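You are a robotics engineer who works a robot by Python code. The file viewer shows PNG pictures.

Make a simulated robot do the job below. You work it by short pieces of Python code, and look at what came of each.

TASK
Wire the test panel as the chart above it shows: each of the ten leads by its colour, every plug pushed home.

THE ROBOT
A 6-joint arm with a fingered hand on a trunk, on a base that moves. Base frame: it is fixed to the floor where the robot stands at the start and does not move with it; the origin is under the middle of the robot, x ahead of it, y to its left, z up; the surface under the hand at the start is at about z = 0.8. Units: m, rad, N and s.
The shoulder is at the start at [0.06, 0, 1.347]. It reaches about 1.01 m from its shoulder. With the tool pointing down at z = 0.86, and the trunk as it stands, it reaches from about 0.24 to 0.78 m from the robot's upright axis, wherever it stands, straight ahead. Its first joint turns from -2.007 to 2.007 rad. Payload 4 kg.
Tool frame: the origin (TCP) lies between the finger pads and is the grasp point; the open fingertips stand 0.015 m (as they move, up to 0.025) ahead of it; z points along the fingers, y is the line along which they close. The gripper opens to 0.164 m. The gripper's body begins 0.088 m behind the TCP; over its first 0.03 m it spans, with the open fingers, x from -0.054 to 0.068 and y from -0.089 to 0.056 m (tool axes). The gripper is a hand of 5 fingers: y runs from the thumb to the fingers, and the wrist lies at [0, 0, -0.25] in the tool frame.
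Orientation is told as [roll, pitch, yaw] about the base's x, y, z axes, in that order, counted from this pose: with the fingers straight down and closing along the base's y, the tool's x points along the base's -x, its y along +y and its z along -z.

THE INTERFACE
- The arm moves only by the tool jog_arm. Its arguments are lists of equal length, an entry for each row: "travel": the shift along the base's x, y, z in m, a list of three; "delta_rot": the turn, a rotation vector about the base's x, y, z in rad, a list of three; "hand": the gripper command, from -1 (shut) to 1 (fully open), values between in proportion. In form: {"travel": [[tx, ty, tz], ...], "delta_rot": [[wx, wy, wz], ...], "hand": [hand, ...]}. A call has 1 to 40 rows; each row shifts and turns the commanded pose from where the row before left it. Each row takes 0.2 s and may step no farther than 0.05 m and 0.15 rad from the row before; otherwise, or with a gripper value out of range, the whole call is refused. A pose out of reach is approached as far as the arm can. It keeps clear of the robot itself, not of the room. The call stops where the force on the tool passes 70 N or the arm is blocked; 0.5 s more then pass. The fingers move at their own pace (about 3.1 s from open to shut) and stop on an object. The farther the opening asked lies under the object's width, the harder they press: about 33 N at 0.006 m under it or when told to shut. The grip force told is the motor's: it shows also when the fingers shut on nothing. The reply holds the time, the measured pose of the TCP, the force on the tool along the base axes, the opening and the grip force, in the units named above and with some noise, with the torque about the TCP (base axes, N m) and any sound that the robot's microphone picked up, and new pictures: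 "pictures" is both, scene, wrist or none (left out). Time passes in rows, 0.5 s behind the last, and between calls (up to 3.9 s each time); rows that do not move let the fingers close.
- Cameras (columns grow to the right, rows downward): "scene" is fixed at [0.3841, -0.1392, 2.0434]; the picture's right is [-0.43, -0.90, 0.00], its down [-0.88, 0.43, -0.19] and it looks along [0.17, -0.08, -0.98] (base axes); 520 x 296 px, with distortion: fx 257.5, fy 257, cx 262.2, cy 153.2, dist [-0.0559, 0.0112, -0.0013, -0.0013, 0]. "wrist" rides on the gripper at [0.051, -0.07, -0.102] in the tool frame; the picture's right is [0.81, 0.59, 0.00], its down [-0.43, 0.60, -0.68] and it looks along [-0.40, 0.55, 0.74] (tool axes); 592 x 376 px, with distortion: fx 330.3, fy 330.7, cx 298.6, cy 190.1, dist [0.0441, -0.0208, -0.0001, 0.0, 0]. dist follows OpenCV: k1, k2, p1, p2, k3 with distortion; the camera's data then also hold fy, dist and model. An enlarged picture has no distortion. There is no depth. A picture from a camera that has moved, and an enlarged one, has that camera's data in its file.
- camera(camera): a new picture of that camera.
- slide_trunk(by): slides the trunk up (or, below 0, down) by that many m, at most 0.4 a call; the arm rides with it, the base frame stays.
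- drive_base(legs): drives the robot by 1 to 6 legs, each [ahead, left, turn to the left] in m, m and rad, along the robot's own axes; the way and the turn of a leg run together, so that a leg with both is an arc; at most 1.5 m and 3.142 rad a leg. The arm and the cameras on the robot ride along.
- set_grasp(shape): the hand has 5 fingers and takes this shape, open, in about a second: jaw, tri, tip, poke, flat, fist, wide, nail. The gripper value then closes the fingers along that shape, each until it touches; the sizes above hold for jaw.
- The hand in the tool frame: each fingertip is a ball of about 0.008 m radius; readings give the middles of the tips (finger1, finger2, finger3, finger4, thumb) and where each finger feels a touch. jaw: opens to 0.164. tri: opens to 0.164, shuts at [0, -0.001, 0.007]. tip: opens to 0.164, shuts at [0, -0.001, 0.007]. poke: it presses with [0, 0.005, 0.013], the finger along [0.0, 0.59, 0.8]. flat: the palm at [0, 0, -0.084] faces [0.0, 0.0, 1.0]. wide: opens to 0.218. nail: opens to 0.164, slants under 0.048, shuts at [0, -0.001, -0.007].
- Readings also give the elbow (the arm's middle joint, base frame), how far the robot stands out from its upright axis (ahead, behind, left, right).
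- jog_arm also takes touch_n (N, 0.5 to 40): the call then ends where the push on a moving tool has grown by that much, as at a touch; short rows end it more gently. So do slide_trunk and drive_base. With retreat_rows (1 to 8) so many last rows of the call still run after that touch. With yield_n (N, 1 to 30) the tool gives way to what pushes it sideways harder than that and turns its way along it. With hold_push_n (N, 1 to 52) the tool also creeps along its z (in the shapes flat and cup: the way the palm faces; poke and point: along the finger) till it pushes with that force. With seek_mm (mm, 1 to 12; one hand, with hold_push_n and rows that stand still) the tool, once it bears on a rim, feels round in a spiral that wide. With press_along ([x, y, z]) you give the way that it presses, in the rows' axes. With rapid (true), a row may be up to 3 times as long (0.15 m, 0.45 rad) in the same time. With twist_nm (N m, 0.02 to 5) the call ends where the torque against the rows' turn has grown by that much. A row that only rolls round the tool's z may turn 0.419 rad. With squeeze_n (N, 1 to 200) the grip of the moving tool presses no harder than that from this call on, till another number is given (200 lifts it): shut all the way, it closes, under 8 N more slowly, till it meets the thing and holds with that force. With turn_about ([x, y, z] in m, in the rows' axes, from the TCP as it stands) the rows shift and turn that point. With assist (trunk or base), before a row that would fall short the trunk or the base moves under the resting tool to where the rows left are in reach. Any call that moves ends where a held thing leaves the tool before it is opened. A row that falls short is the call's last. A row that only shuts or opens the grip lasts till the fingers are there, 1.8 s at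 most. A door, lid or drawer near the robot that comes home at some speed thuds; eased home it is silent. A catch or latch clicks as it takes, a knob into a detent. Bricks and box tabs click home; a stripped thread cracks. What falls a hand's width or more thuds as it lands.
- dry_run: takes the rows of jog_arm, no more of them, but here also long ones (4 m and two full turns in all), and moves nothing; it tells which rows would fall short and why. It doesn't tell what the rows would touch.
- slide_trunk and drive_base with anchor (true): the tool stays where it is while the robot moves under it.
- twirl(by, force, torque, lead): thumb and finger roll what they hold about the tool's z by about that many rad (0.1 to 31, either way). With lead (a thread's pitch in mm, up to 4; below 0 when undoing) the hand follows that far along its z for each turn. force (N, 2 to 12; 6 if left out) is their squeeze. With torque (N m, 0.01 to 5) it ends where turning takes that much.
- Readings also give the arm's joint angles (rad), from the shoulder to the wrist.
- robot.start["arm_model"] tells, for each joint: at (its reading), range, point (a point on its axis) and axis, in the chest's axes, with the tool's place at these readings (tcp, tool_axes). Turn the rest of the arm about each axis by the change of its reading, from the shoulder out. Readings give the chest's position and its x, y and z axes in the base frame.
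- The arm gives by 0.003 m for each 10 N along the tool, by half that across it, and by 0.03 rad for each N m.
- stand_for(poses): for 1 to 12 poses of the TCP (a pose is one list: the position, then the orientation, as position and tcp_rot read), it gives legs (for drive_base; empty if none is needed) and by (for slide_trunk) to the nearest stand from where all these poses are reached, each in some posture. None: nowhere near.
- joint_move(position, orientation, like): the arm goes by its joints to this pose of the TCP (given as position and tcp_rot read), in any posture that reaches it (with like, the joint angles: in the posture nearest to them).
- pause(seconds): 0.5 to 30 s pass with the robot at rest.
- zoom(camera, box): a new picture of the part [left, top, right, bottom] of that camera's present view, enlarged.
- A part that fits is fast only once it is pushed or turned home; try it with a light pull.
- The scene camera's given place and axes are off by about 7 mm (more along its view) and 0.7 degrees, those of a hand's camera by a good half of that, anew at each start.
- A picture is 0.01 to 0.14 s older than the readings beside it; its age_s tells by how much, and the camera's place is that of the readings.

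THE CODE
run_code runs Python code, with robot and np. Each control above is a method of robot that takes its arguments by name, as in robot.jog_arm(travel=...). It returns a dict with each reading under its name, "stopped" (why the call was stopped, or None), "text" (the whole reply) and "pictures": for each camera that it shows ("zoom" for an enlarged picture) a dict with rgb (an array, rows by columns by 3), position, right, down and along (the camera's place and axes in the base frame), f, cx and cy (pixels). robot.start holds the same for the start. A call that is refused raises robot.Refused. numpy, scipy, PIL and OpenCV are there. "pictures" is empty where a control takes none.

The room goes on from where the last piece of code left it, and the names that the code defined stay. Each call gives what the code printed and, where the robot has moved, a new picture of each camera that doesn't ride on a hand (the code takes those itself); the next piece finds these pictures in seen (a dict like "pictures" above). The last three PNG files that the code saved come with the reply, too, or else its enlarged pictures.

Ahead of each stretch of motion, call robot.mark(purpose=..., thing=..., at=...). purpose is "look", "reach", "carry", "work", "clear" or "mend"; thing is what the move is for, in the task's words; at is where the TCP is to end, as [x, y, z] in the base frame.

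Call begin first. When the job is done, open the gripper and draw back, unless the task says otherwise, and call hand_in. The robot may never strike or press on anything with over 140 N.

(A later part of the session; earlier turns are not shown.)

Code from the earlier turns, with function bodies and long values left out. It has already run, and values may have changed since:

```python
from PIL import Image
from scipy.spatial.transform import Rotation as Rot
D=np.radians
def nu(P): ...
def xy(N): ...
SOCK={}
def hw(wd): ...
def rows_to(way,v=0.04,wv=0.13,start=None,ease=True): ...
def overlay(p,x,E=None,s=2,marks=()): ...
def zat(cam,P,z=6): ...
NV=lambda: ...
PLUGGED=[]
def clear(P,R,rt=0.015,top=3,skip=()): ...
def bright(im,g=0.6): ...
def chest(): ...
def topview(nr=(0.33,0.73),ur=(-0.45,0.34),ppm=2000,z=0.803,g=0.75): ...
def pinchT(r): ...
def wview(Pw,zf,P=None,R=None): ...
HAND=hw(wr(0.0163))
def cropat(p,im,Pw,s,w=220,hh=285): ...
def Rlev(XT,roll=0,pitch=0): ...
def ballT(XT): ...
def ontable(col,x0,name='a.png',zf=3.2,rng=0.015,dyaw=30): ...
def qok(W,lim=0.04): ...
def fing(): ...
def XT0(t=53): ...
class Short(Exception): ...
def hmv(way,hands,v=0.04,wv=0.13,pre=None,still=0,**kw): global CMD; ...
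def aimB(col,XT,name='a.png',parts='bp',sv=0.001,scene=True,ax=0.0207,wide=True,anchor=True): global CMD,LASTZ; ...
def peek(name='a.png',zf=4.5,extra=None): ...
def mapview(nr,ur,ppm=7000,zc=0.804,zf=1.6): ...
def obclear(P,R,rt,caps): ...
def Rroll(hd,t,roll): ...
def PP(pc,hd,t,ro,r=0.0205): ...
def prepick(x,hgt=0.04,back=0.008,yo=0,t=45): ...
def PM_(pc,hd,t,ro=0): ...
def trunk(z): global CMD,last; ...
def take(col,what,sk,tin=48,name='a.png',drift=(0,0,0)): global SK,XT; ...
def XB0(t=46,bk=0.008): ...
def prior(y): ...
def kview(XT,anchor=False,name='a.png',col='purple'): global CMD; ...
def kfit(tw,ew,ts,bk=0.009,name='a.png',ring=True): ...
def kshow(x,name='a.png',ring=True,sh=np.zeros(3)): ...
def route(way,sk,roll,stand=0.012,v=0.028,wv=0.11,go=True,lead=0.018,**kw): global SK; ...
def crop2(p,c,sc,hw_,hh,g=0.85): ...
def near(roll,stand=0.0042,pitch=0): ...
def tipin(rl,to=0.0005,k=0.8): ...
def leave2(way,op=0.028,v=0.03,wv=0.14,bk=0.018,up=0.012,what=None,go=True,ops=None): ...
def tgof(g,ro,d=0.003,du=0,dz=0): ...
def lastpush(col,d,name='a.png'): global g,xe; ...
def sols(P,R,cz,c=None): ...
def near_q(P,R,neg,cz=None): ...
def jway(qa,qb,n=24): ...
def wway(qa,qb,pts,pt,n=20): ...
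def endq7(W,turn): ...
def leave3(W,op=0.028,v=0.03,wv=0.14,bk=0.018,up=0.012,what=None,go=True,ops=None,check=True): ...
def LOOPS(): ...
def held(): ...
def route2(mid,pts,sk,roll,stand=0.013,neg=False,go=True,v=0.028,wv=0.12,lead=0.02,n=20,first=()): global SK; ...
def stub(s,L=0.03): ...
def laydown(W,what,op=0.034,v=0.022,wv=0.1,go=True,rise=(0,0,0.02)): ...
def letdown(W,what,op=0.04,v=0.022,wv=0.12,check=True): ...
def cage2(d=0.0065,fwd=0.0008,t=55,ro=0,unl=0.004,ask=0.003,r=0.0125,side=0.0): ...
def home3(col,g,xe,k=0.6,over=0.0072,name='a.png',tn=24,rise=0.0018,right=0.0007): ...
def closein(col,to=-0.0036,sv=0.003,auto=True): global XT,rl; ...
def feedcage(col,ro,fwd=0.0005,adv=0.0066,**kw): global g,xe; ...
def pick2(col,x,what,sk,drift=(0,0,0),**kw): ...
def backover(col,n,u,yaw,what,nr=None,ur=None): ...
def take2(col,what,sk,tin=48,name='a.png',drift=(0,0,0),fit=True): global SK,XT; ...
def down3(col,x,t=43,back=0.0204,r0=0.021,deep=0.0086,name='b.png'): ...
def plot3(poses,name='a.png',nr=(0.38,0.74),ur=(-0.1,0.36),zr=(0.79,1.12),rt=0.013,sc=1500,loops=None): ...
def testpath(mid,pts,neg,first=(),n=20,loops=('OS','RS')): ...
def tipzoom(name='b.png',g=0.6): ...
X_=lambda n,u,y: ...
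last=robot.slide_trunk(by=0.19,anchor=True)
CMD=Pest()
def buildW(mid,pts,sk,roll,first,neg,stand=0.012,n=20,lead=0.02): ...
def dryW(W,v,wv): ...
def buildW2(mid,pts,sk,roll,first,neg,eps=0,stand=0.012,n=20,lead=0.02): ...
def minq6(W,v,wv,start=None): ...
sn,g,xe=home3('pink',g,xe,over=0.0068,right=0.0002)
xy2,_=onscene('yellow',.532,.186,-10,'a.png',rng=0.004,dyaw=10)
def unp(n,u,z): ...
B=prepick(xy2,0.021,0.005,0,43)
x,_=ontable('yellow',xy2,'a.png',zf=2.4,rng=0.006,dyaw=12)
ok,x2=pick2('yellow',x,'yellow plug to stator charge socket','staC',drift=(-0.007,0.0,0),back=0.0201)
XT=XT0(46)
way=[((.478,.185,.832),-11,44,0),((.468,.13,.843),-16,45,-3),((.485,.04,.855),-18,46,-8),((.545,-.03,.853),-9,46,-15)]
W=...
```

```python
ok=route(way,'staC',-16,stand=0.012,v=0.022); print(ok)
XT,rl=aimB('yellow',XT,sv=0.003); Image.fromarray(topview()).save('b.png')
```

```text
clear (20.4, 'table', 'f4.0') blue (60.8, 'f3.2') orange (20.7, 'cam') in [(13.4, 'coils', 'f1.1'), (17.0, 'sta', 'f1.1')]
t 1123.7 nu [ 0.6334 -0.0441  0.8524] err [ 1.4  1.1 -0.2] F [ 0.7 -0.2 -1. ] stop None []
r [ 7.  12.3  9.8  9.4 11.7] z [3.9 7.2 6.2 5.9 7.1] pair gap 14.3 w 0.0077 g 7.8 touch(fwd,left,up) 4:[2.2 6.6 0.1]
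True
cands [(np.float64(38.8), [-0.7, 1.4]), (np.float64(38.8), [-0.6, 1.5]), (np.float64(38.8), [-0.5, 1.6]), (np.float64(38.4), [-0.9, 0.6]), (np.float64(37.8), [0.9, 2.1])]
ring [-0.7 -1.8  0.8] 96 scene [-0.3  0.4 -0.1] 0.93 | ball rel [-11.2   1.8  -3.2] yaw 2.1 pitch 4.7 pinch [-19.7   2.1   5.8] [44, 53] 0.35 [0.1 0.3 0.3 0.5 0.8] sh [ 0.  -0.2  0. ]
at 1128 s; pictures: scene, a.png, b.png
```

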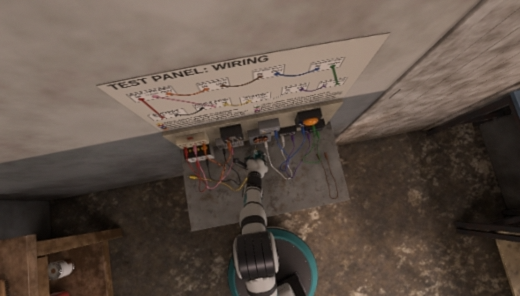

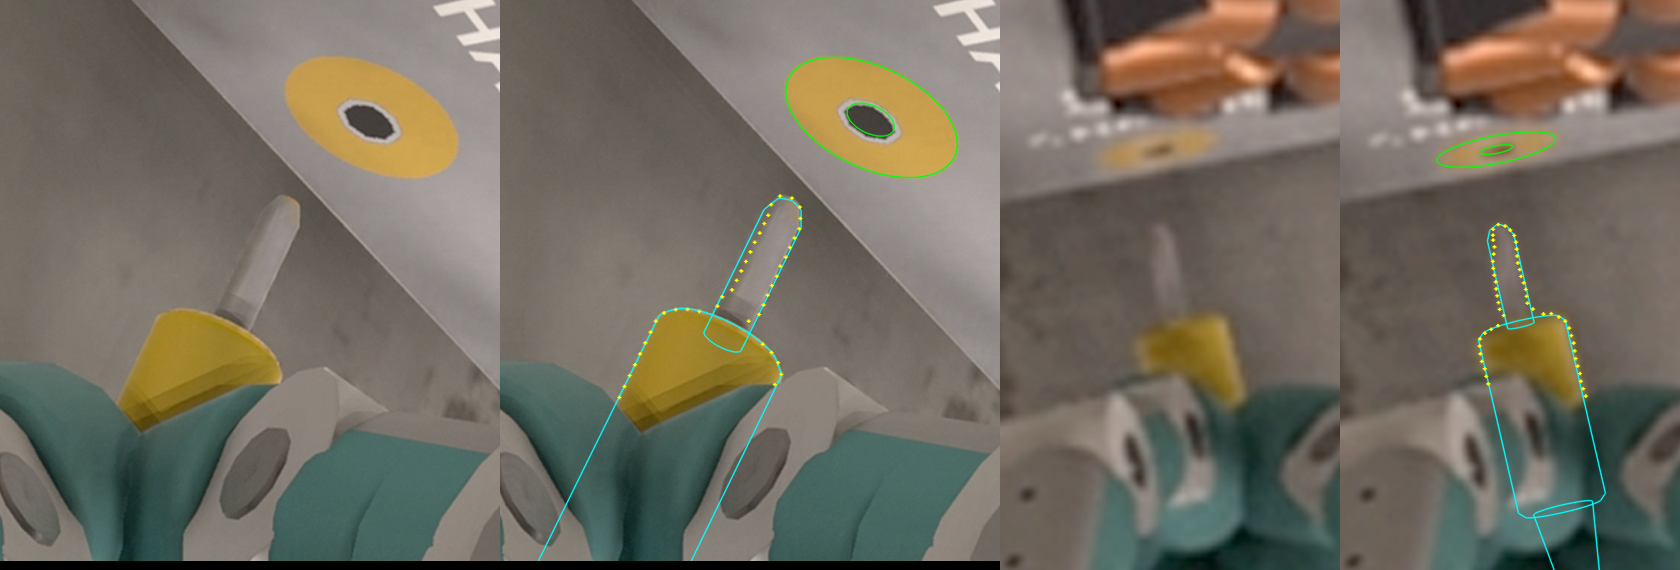

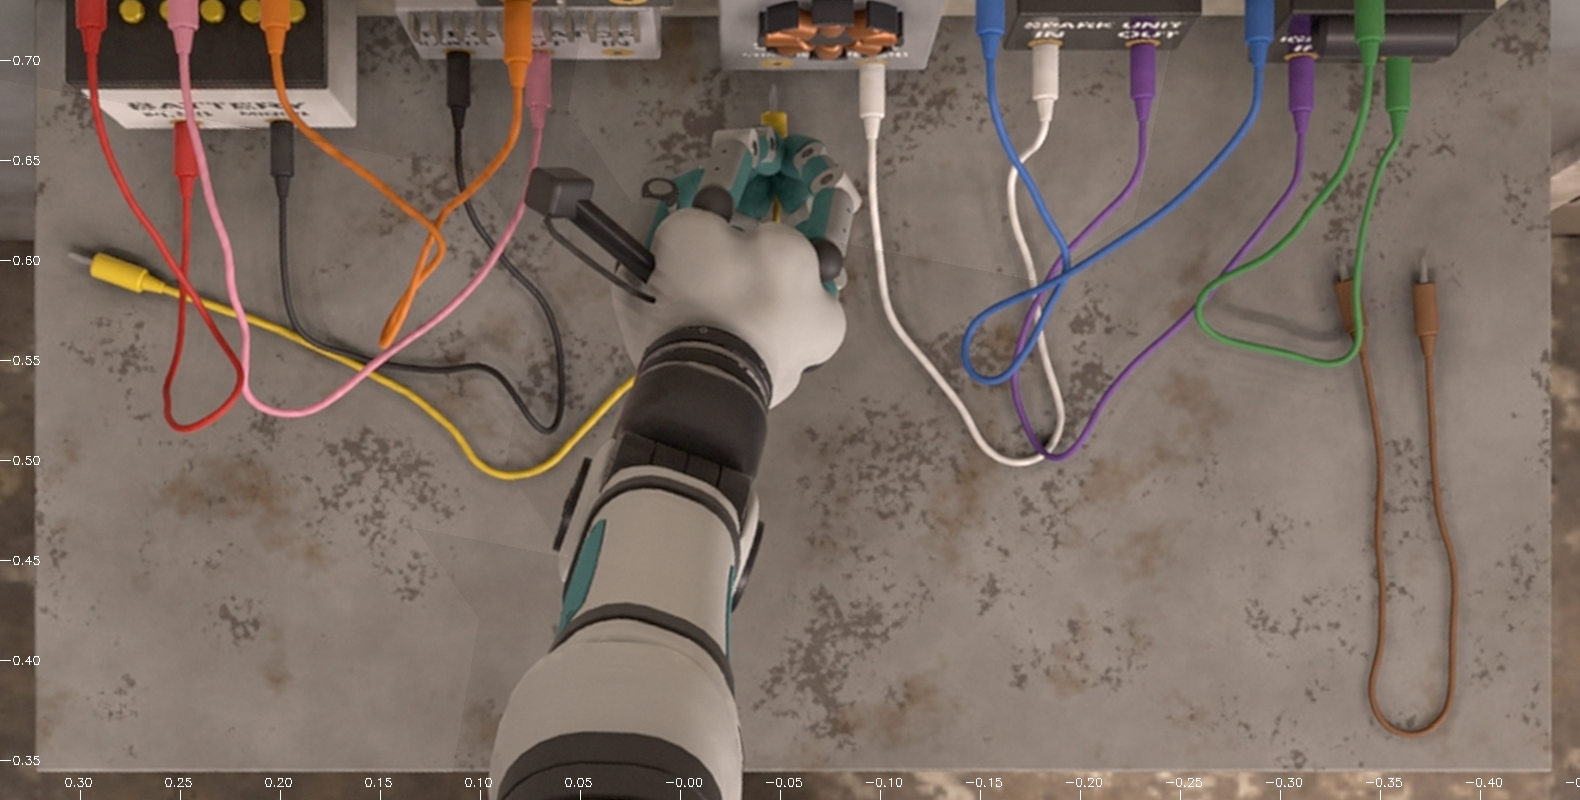

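```python
robot.mark(purpose='work',thing='push the yellow plug into the stator charge socket',at=(CMD[0]+NV()*0.028).tolist())
closein('yellow',auto=False); tipzoom('a.png')
```

```text
t 1129.3 nu [ 0.6399 -0.0457  0.8548] err [-1. -1. -0.] F [-0.6 -0.1 -0.8] stop None []
cands [(np.float64(39.9), [-1.5, -1.1])]
ring [-0.1 -0.4  0.2] 86 scene [-0.4  0.2 -0.1] 0.89 | ball rel [-3.9  0.1 -0.2] yaw 2.2 pitch 4.3 pinch [-19.7   2.    5.6] [42, 52] 0.3 [0.1 0.3 0.3 0.6 0.9] sh [ 0.1 -0.1  0. ]
at 1132 s; pictures: scene, b.png, a.png
```

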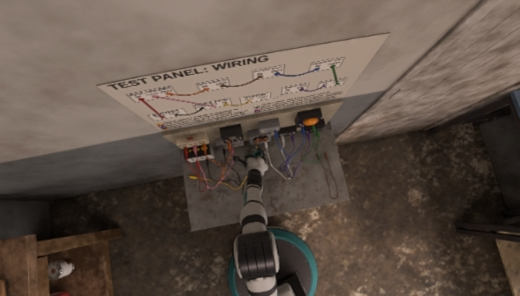

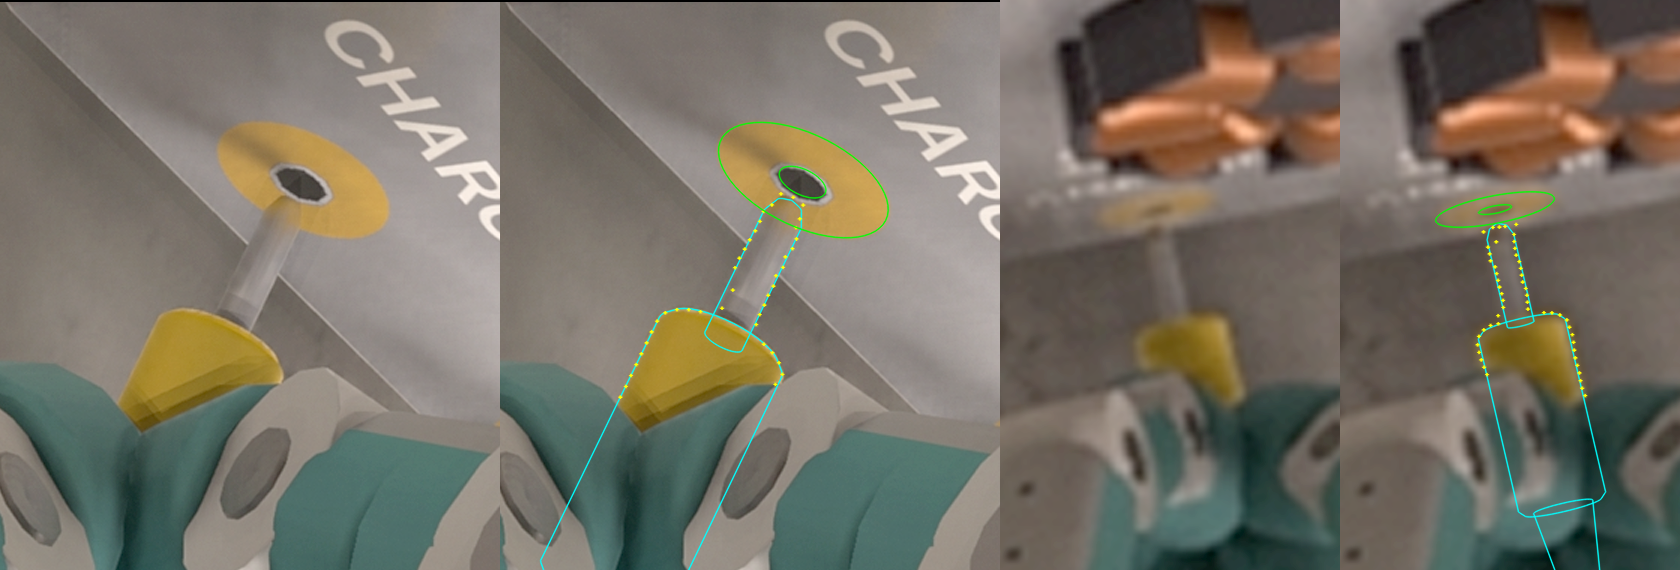

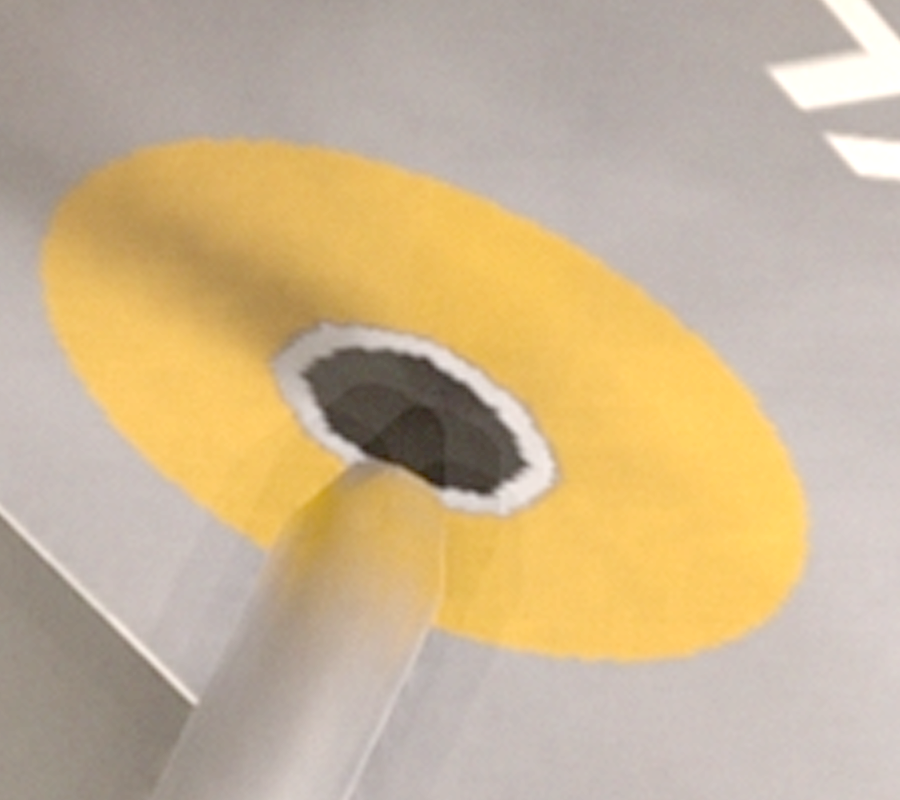

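```python
tipin(rl,k=0.85); peek('a.png'); tipzoom('b.png')
```

```text
t 1134.7 nu [ 0.6451 -0.0469  0.856 ] err [ 0.1 -2.   1.3] F [-1.2 -0.1 -1.2] stop None []
r [ 7.  12.3  9.8  9.4 11.7] z [3.9 7.2 6.2 5.9 7.1] pair gap 14.3 w 0.0077 g 8.0 touch(fwd,left,up) 3:[ 2.1 -5.4  0. ] 4:[ 1.3  5.1 -0.6]
at 1137 s; pictures: scene, a.png, b.png
```

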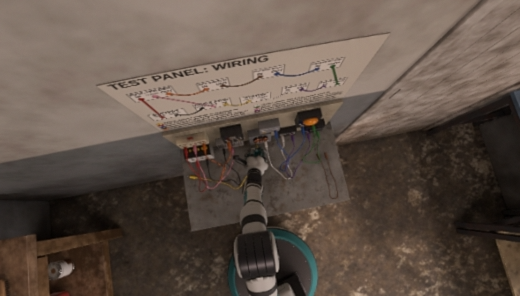

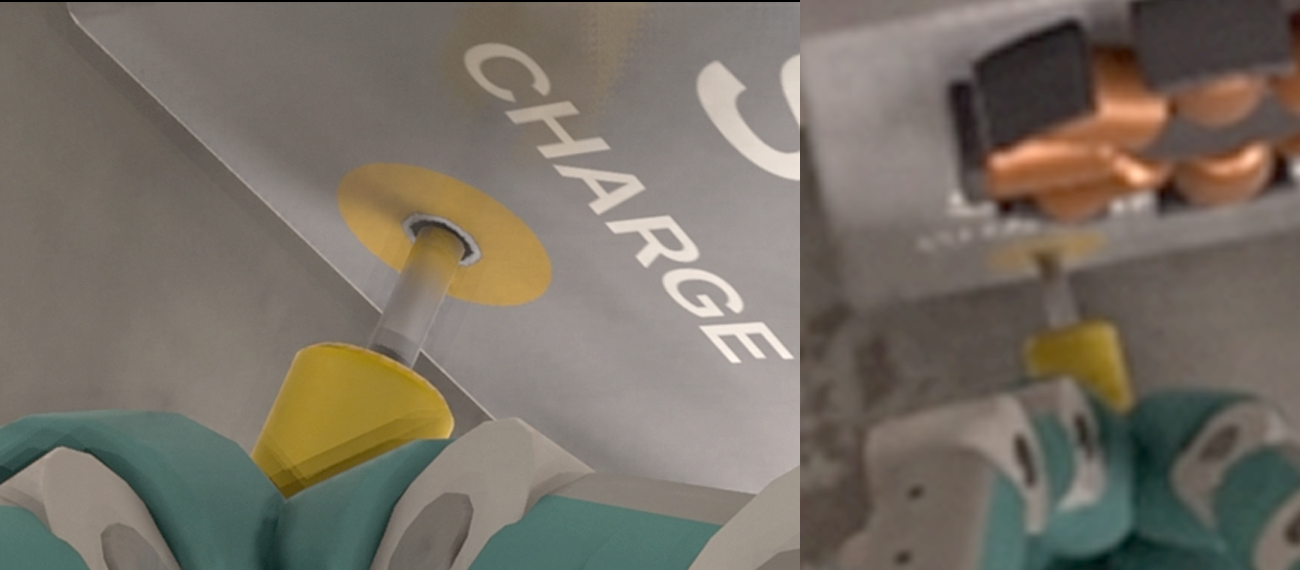

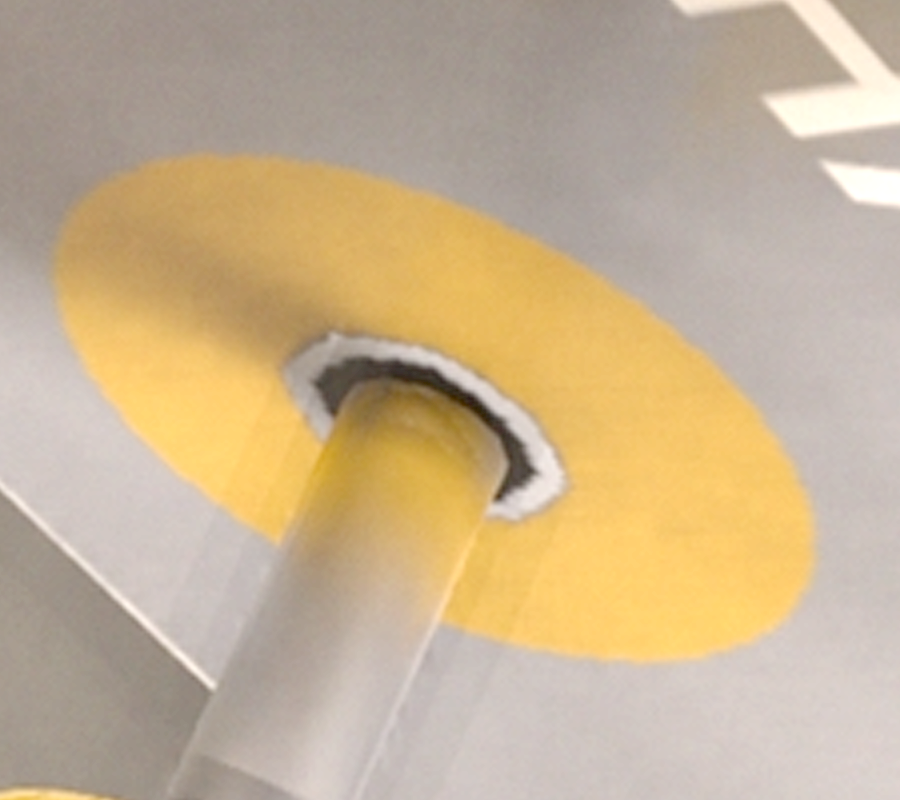

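```python
feedcage('yellow',-16,fwd=0.0004,adv=0.007,d=0.0068)
```

```text
t 1140.0 nu [ 0.6497 -0.0472  0.8557] err [-2.3 -1.6  0.4] F [-3.3  0.6  0.1] stop None []
r [ 7.  11.6  9.8  9.4 12. ] z [3.9 5.5 6.2 5.9 5.7] pair gap 14.3 w 0.0077 g 7.8 touch(fwd,left,up) 3:[ 3.1 -5.5 -1.9] 4:[ 2.3  5.  -1.6]
gap 7.2 yaw 4.2 pitch 4.9 pinch rel [-38.9  -0.5   2.2] ring [-0.4 -1.5  0.9] 84 [16, 21] [0.1 0.4 0.5 1.1 1.4]
clear [(12.7, 'coils', 'f1.1'), (13.9, 'sta', 'f1.0')] [('BS', 61.5), ('OS', 27.5), ('GS', 157.5), ('KS', 77.2), ('VS', 87.3), ('RS', 162.1), ('PS', 52.4)]
t 1144.9 nu [ 0.6509 -0.0484  0.8534] F [-0.9  0.2  0.6] stop None []
r [ 9.8  8.  11.9 16.3 10.9] z [7.5 7.3 6.3 6.9 6. ] pair gap 17.4 w 0.0061 g 7.4 touch(fwd,left,up) 3:[ 3.4 -4.4  4.1] 4:[1.2 2.9 2.2] 5:[10.9  5.   9.2]
gap 6.9 yaw 2.6 pitch 2.5 pinch rel [-38.5  -1.5  -4.2] ring [-0.5 -1.1  0.5] 78 [10, 16] [0.2 0.4 0.5 1.3 1.7]
at 1145 s; pictures: scene, b.png, a.png
```

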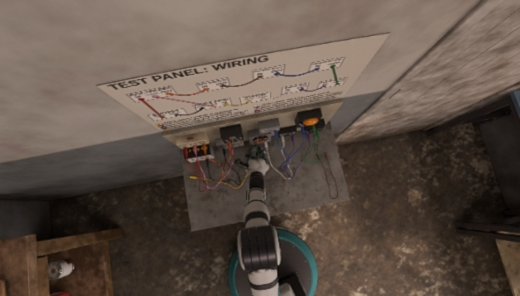

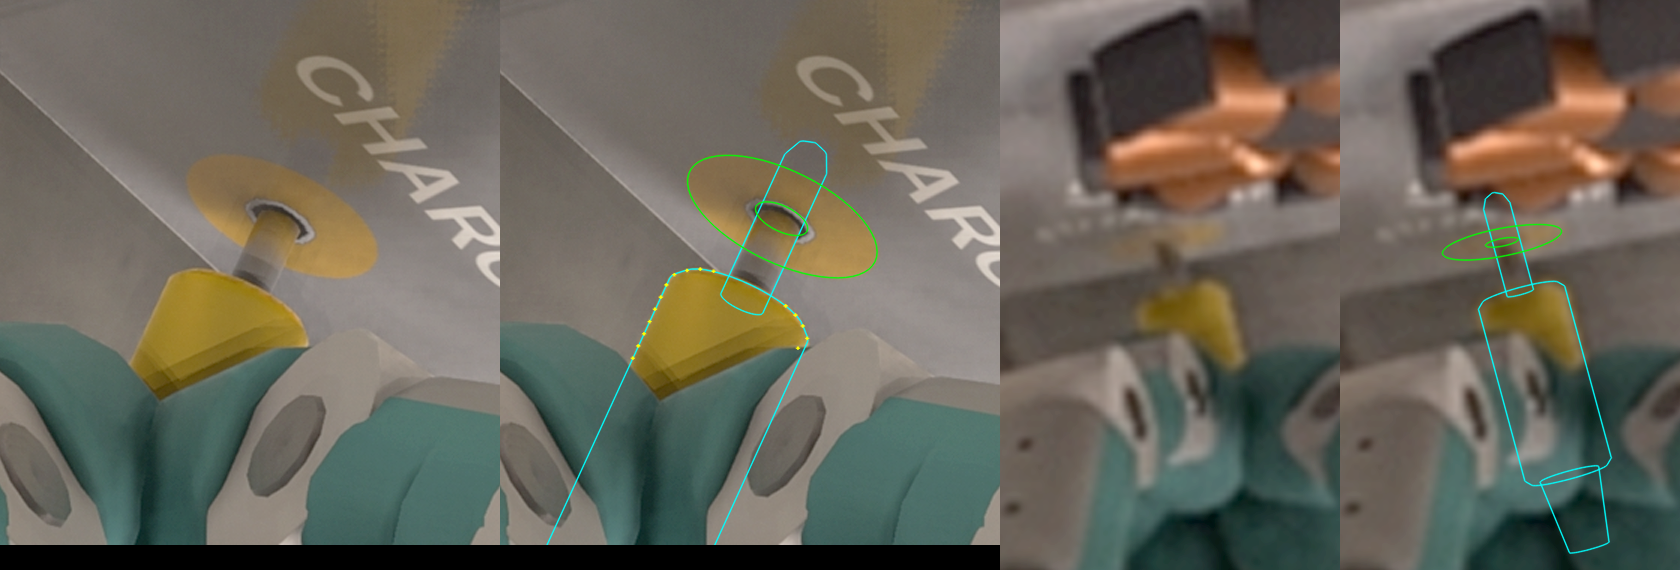

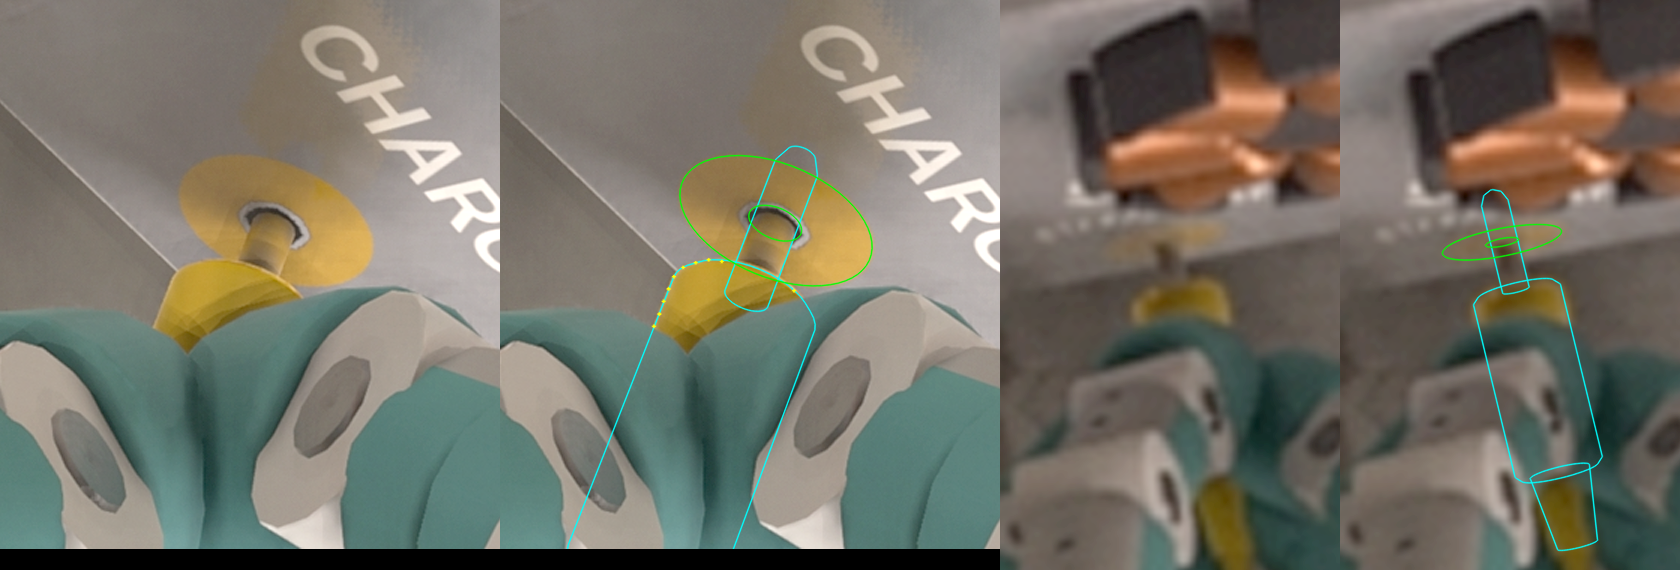

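```python
sn,g,xe=home3('yellow',g,xe,over=0.0068,right=0.0002); print(sn,PLUGGED); Image.fromarray(topview()).save('b.png')
```

```text
t 1146.4 nu [ 0.6594 -0.0477  0.855 ] err [-5.5 -0.7 -1.1] F [-12.5   1.6  -0.3] stop None ['heard: snap']
r [ 9.8  8.9 12.7 15.5 10.3] z [7.5 6.9 7.6 7.4 5.8] pair gap 17.0 w 0.005 g 8.3 touch(fwd,left,up) 3:[ 3.  -5.1  3.9] 4:[1.3 3.4 2.3] 5:[10.7  4.6 10. ]
t 1147.1 nu [ 0.6569 -0.047   0.8562] err [ 1.7  0.  -0.4] F [ 3.1  0.1 -3.6] stop None []
r [ 9.8  8.9 12.7 14.5 10.3] z [7.5 6.9 7.6 7.9 5.8] pair gap 17.1 w 0.0047 g 7.7 touch(fwd,left,up) 3:[ 1.9 -5.2  3.7] 4:[1.7 3.7 1.9]
gap -2.3 yaw 0.6 pitch 0.2 pinch rel [-31.3  -0.9  -1. ] ring [-0.9 -0.9  0.1] 42 [15, 19] [0.1 0.4 0.4 1.8 2.4]
True ['coilE', 'spaI', 'lampI', 'flaO', 'keyI', 'fusO', 'staP', 'spaO', 'lampE', 'regE', 'bat+', 'fusI', 'coilI', 'bat-', 'regO', 'fusC', 'staC']
at 1147 s; pictures: scene, a.png, b.png
```

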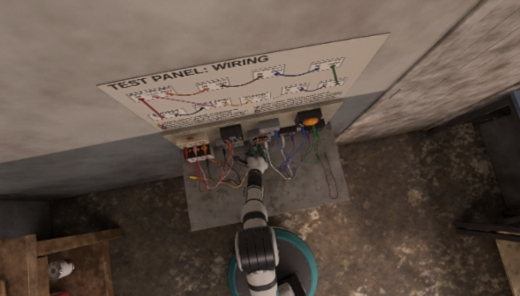

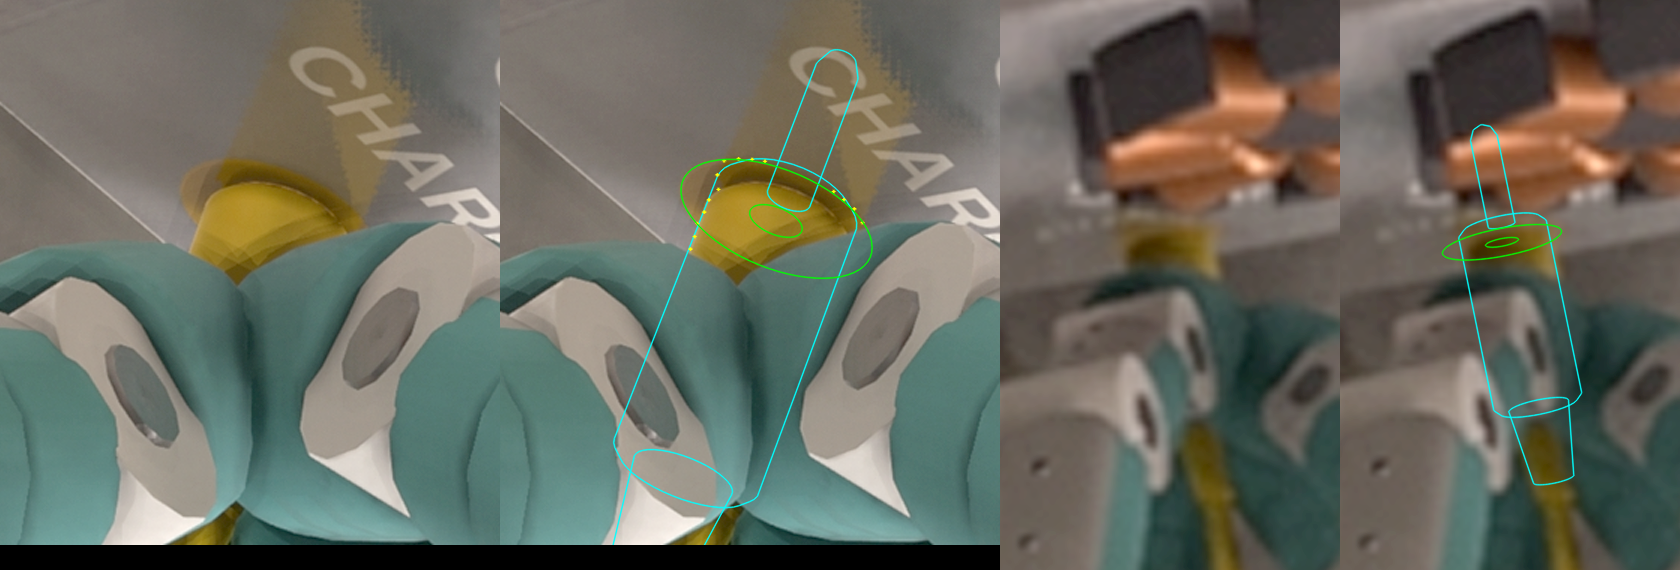

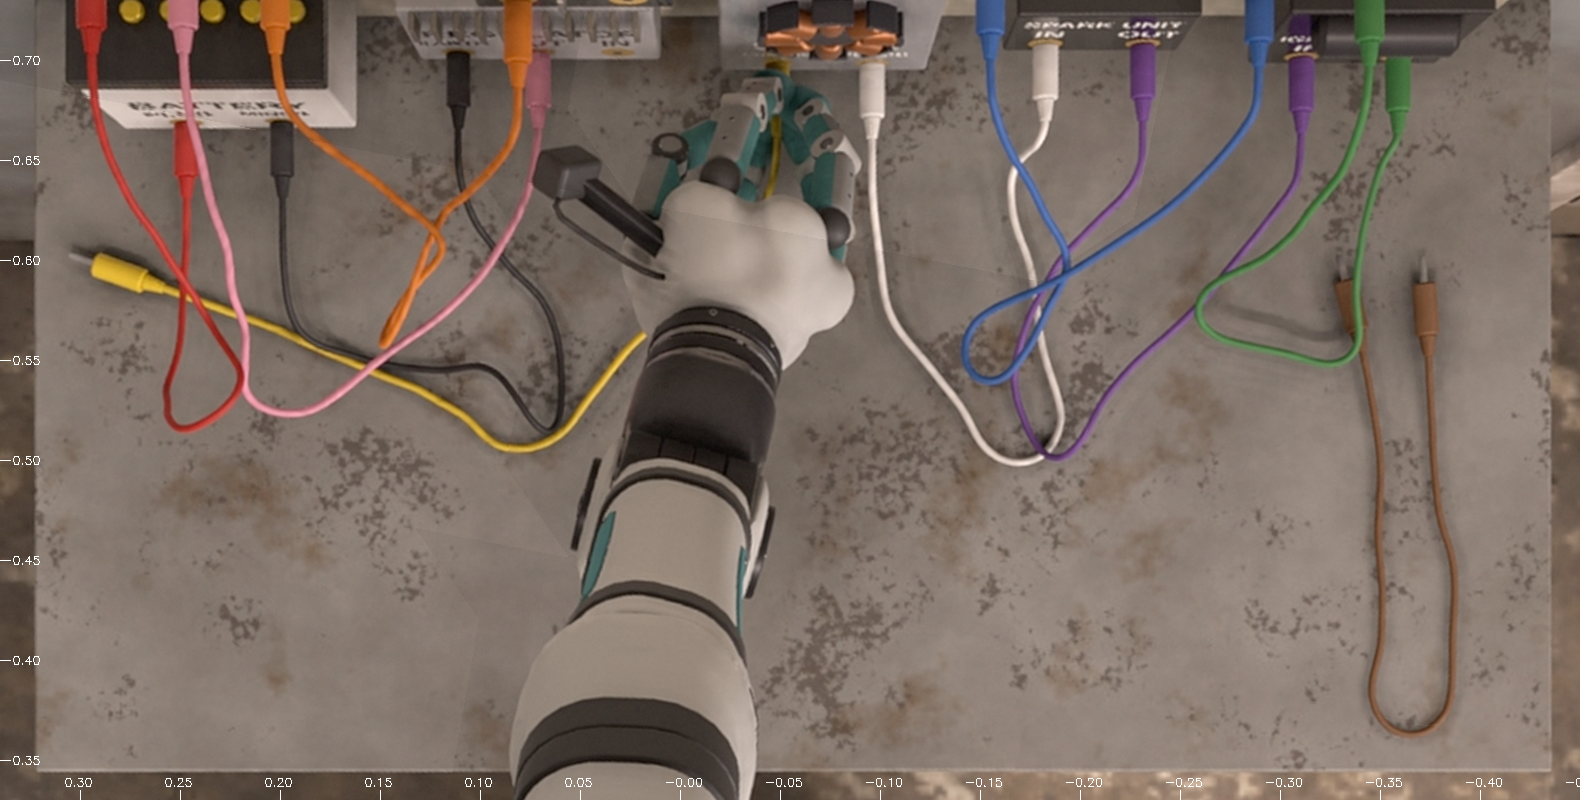

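```python
def VP(n,u,z,hd,t=3): R=Rroll(hd,t,0); return xy([n,u,z])-R@np.array([0,0,0.007]),R
def tipsat(P,R,rt): return np.round(nu(np.array([P+R@np.array([rt*np.cos(D(a)),rt*np.sin(D(a)),0.007]) for a in (-18,54,126,198,270)])),3)
for hd in (0,12,25):
    P,R=VP(.585,-.012,.813,hd,4); print(hd,clear(P,R,0.033,3,skip=('table',)),[(k,obclear(P,R,0.033,S)) for k,S in LOOPS().items() if k in('OS','PS','KS')],[np.round(q,2) for q in sols(P,R,chest()[2])]); print(tipsat(P,R,0.033).tolist())
print(last['joint angles']); plot3([VP(.585,-.012,.813,12,4)],ur=(-0.2,0.3),rt=0.033)
Image.fromarray(mapview((0.46,0.70),(-0.11,0.2),ppm=4000)).save('b.png')
```

```text
0 [(12.9, 'fins', 'cam'), (21.6, 'plug_staC', 'f1.1'), (23.9, 'reg', 'cam')] [('OS', (43.1, 'cam')), ('KS', (32.6, 'f5.1')), ('PS', (24.0, 'f5.2'))] [array([0.3 , 0.99, 0.  , 1.54, 0.01, 0.54, 1.83]), array([ 0.3 ,  0.99,  0.  ,  1.54, -3.13, -0.54, -1.31])]
[[0.618, -0.012, 0.815], [0.595, -0.043, 0.814], [0.558, -0.031, 0.811], [0.558, 0.007, 0.811], [0.595, 0.019, 0.814]]
12 [(24.8, 'fins', 'cam'), (30.7, 'plug_staC', 'f2.2'), (33.9, 'plug_staP', 'f2.2')] [('OS', (29.9, 'cam')), ('KS', (26.2, 'f5.1')), ('PS', (27.0, 'f5.2'))] [array([0.3 , 0.99, 0.  , 1.53, 0.04, 0.55, 1.59]), array([ 0.3 ,  0.99,  0.  ,  1.53, -3.11, -0.55, -1.55])]
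[[0.617, -0.005, 0.815], [0.601, -0.041, 0.814], [0.563, -0.037, 0.811], [0.555, 0.001, 0.811], [0.588, 0.021, 0.814]]
25 [(18.1, 'plug_staC', 'f2.2'), (29.5, 'plug_staP', 'f2.2'), (38.4, 'plug_regO', 'f1.2')] [('OS', (17.0, 'cam')), ('KS', (22.0, 'f5.1')), ('PS', (33.1, 'f5.2'))] [array([0.31, 1.  , 0.  , 1.53, 0.06, 0.56, 1.34]), array([ 0.31,  1.  ,  0.  ,  1.53, -3.08, -0.56, -1.8 ])]
[[0.615, 0.002, 0.815], [0.607, -0.036, 0.814], [0.569, -0.041, 0.811], [0.553, -0.006, 0.811], [0.581, 0.021, 0.814]]
[0.29, 0.991, 0.0, 1.861, 0.234, -0.682, 1.468]
at 1147 s; pictures: b.png
```

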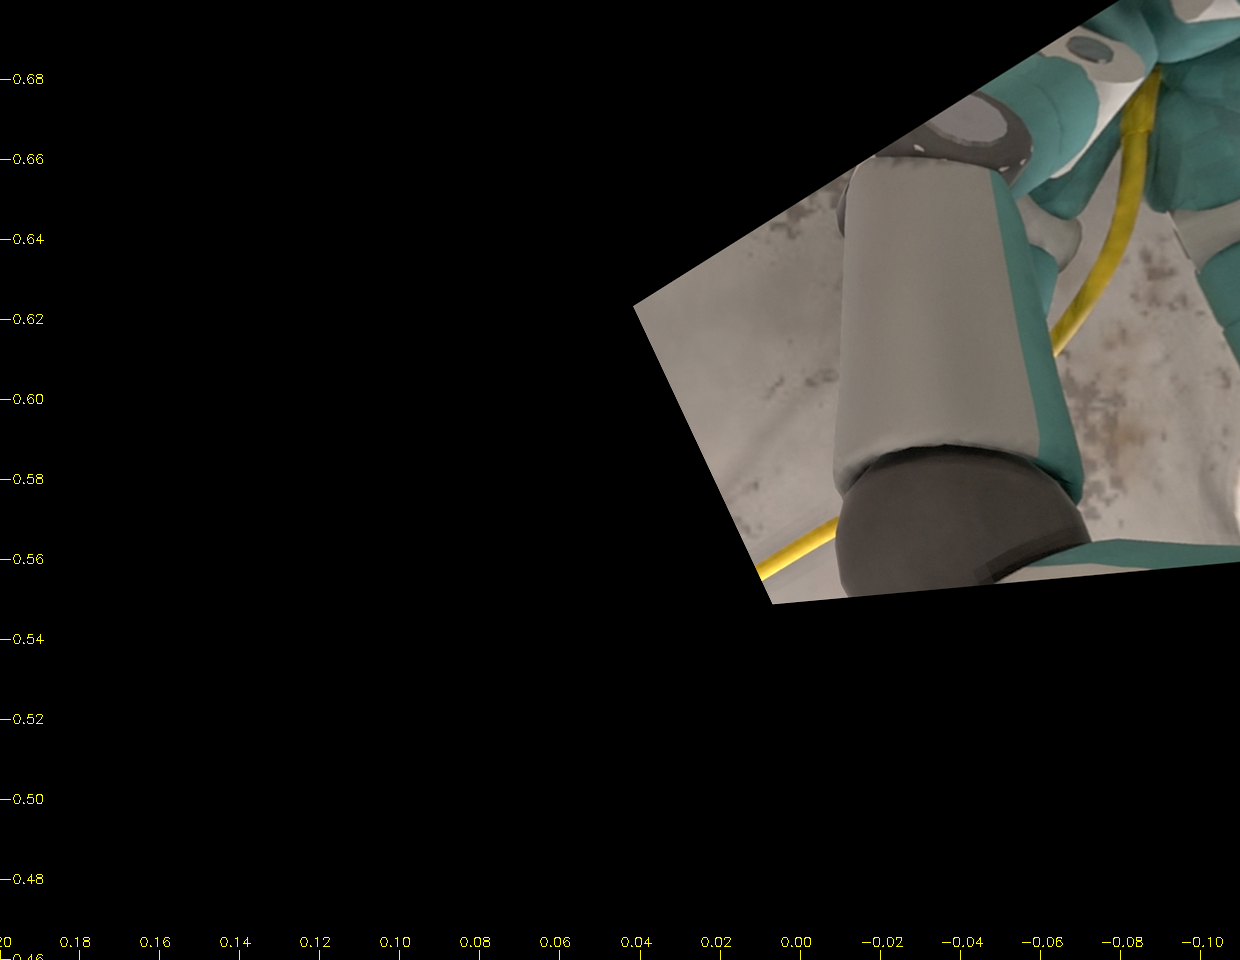

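```python
def biased(W1,Q,eps,pt):
    n=len(W1); i=int(np.clip(np.abs(Q[:,5]).argmin(),1,n-2)); ax=W1[i+1][1][:,2]-W1[i-1][1][:,2]; ax/=np.linalg.norm(ax); out=[]
    for (P,R),q in zip(W1,Q):
        R2=Rot.from_rotvec(ax*eps*np.exp(-(q[5]/0.22)**2)).as_matrix()@R; out.append((P+R@pt-R2@pt,R2))
    return out
A=PP((.608,-.036,.876),0,50,-12); V=VP(.583,-.010,.858,15,4)
W1,Q=wway(near_q(*A,True),near_q(*V,False),[(.585,-.022,.875)],pinchT(0.0205),14)
for eps in (0,-0.012,0.012,-0.024,0.024):
    try:
        leave3([A]+biased(W1,Q,eps,pinchT(0.0205)),op=0.046,what='yellow lead',check=False,ops=[hw(0.03)]*4+[hw(0.04),hw(0.05)]); break
    except Short as e:
        print(eps,str(e)[:80])
        if not str(e).startswith('not run'): break
fing(); Image.fromarray(mapview((0.50,0.70),(-0.11,0.12),ppm=5000,zc=0.82,zf=1.0)).save('a.png'); Image.fromarray(topview()).save('b.png')
```

```text
clear (1.3, 'plug_keyI', 'cam') [('BS', (58.5, 'f3.2')), ('OS', (-7.7, 'cam')), ('GS', (156.9, 'f3.2')), ('KS', (52.3, 'f5.1')), ('VS', (107.7, 'f3.1')), ('RS', (145.3, 'f5.2')), ('PS', (44.7, 'f5.1'))]
t 1150.0 nu [ 0.5807 -0.0127  0.8671] err [-1.8 -2.6  2.1] F [-6.6 -2.5  5.6] stop None [] q [0.314, 0.871, 0.0, 1.616, 0.082, 0.559, 1.484]
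r [31.8 32.3 31.9 31.8 33.5] z [6.5 6.5 6.1 6.1 6.2] pair gap 37.4 w 0.0507 g 0.0 touch(fwd,left,up)
at 1151 s; pictures: scene, a.png, b.png
```

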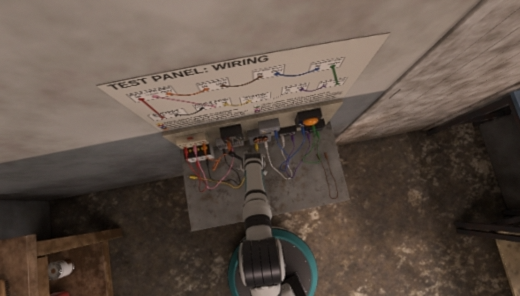

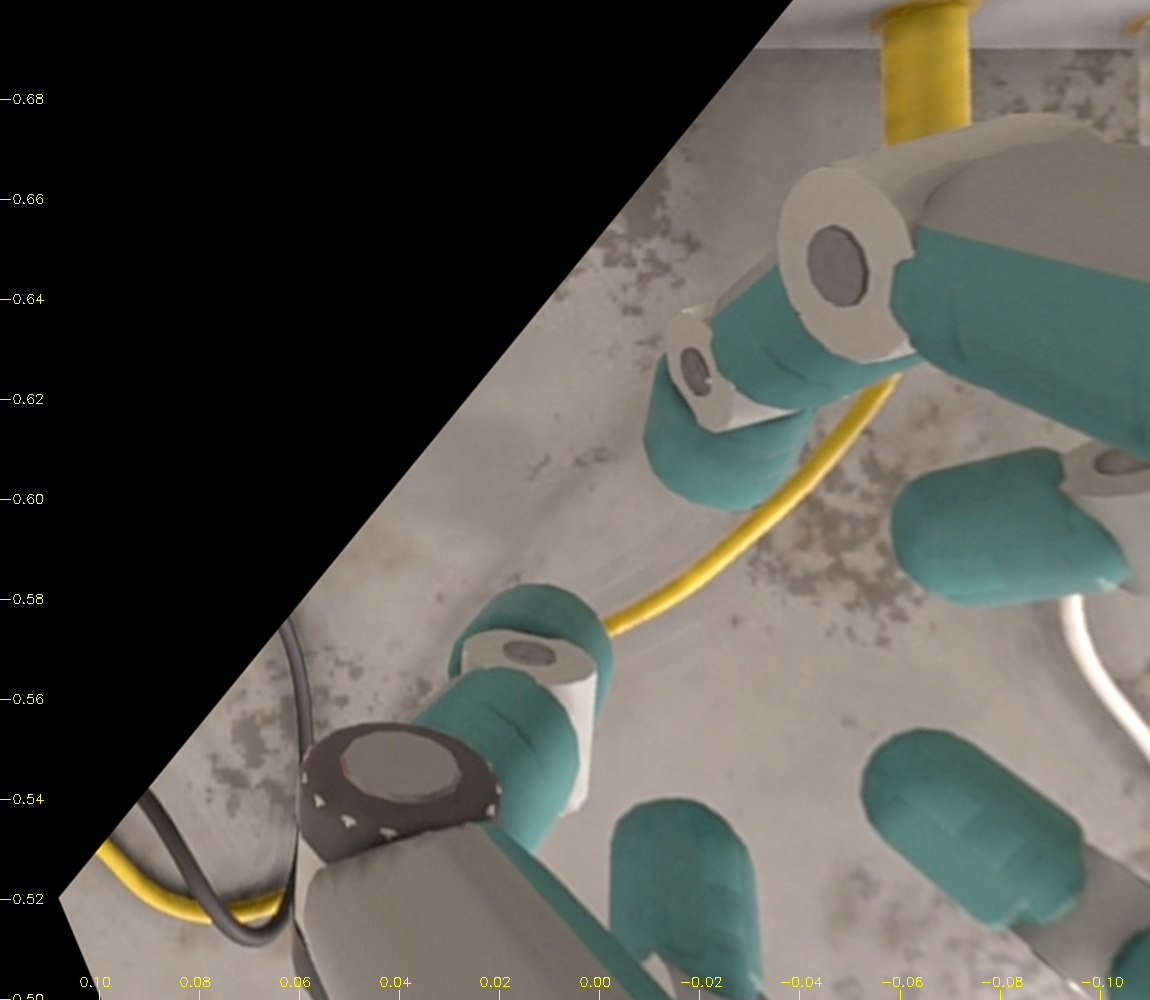

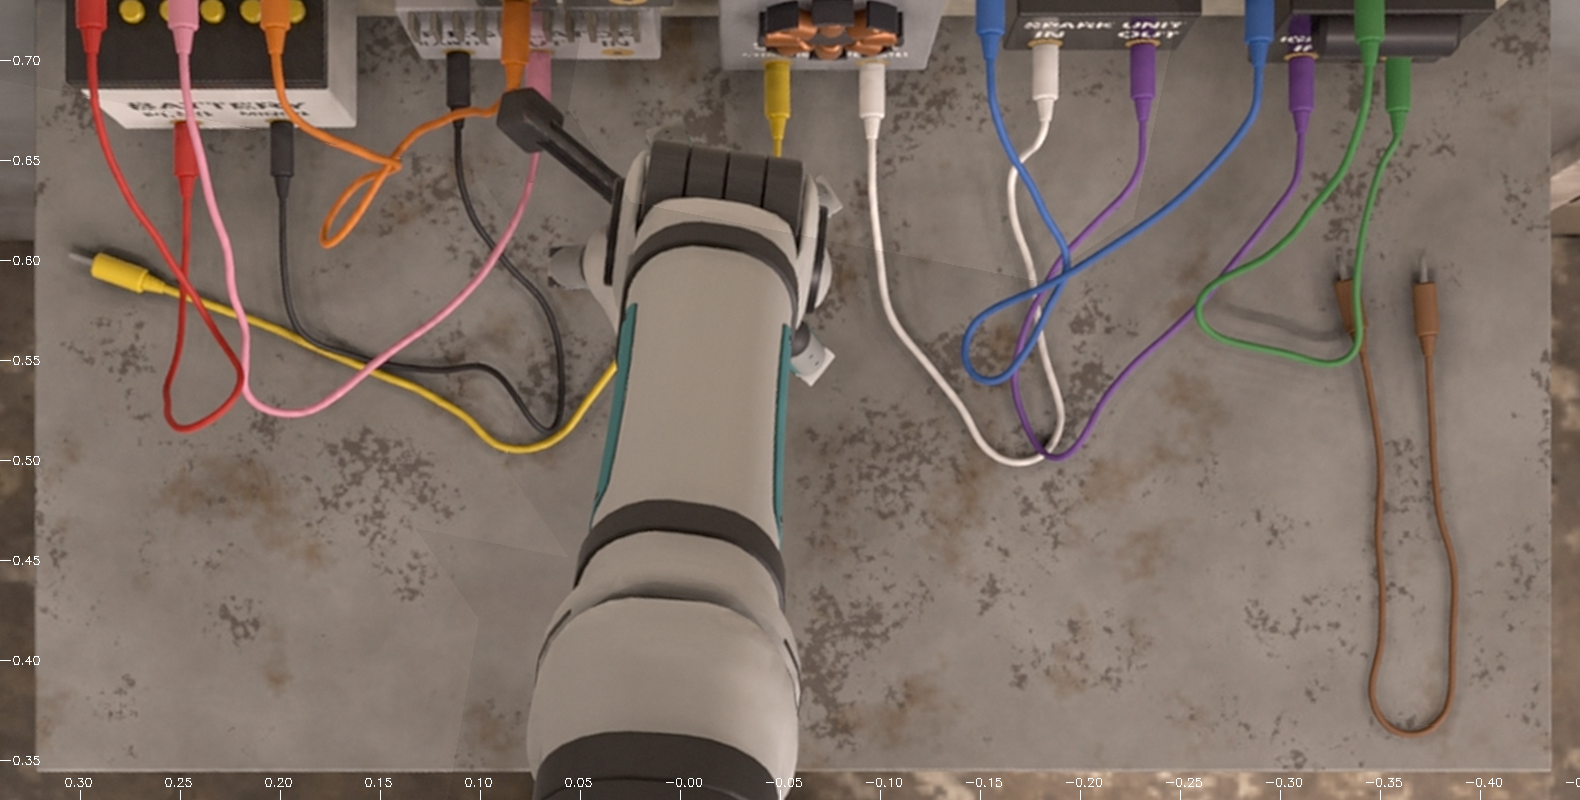

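```python
zA=wview(xy([.595,-.025,.825]),1.5)
P0,R0=CMD
W=[(P0+xy([-0.012,-0.004,0.004]),R0),VP(.566,-.018,.862,32,7),VP(.574,-.018,.856,55,9),VP(.581,-.018,.852,72,10)]
ps=rows_to(W,0.005,0.05,start=CMD)[2]; print([clear(P,R,0.033,1)[0][:2] for P,R in ps[::3]],qok(W))
robot.mark(purpose='mend',thing='hand camera off the orange plug, then over the yellow lead',at=W[-1][0].tolist())
hmv(W,[HAND],v=0.008,wv=0.13,still=1)
zB=wview(xy([.595,-.025,.825]),1.5)
Image.fromarray(np.vstack([bright(overlay(zA,None,None,1.5),0.8),bright(overlay(zB,None,None,1.5),0.8)])).save('a.png')
zs=zat('scene',SOCK['keyI']-NV()*0.02,6); Image.fromarray(np.hstack([topview()[:570,:1000],cropat(zs,bright(overlay(zs,None,None,4),0.8),SOCK['keyI']-NV()*0.02,4,285,285)[:570]])).save('b.png')
```

```text
[(3.6, 'plug_keyI'), (13.1, 'plug_keyI'), (25.6, 'plug_keyI'), (38.6, 'plug_keyI'), (39.5, 'plug_staC'), (33.5, 'plug_staC'), (29.0, 'plug_staC'), (26.6, 'plug_staC'), (26.4, 'plug_staC')] True
t 1153.8 nu [ 0.5816 -0.0193  0.8588] err [ 1.  -0.1 -0.1] F [ 0.1 -0.1 -0.5] stop None [] q [0.377, 0.922, 0.0, 1.548, 0.272, 0.658, 0.293]
at 1154 s; pictures: scene, a.png, b.png
```

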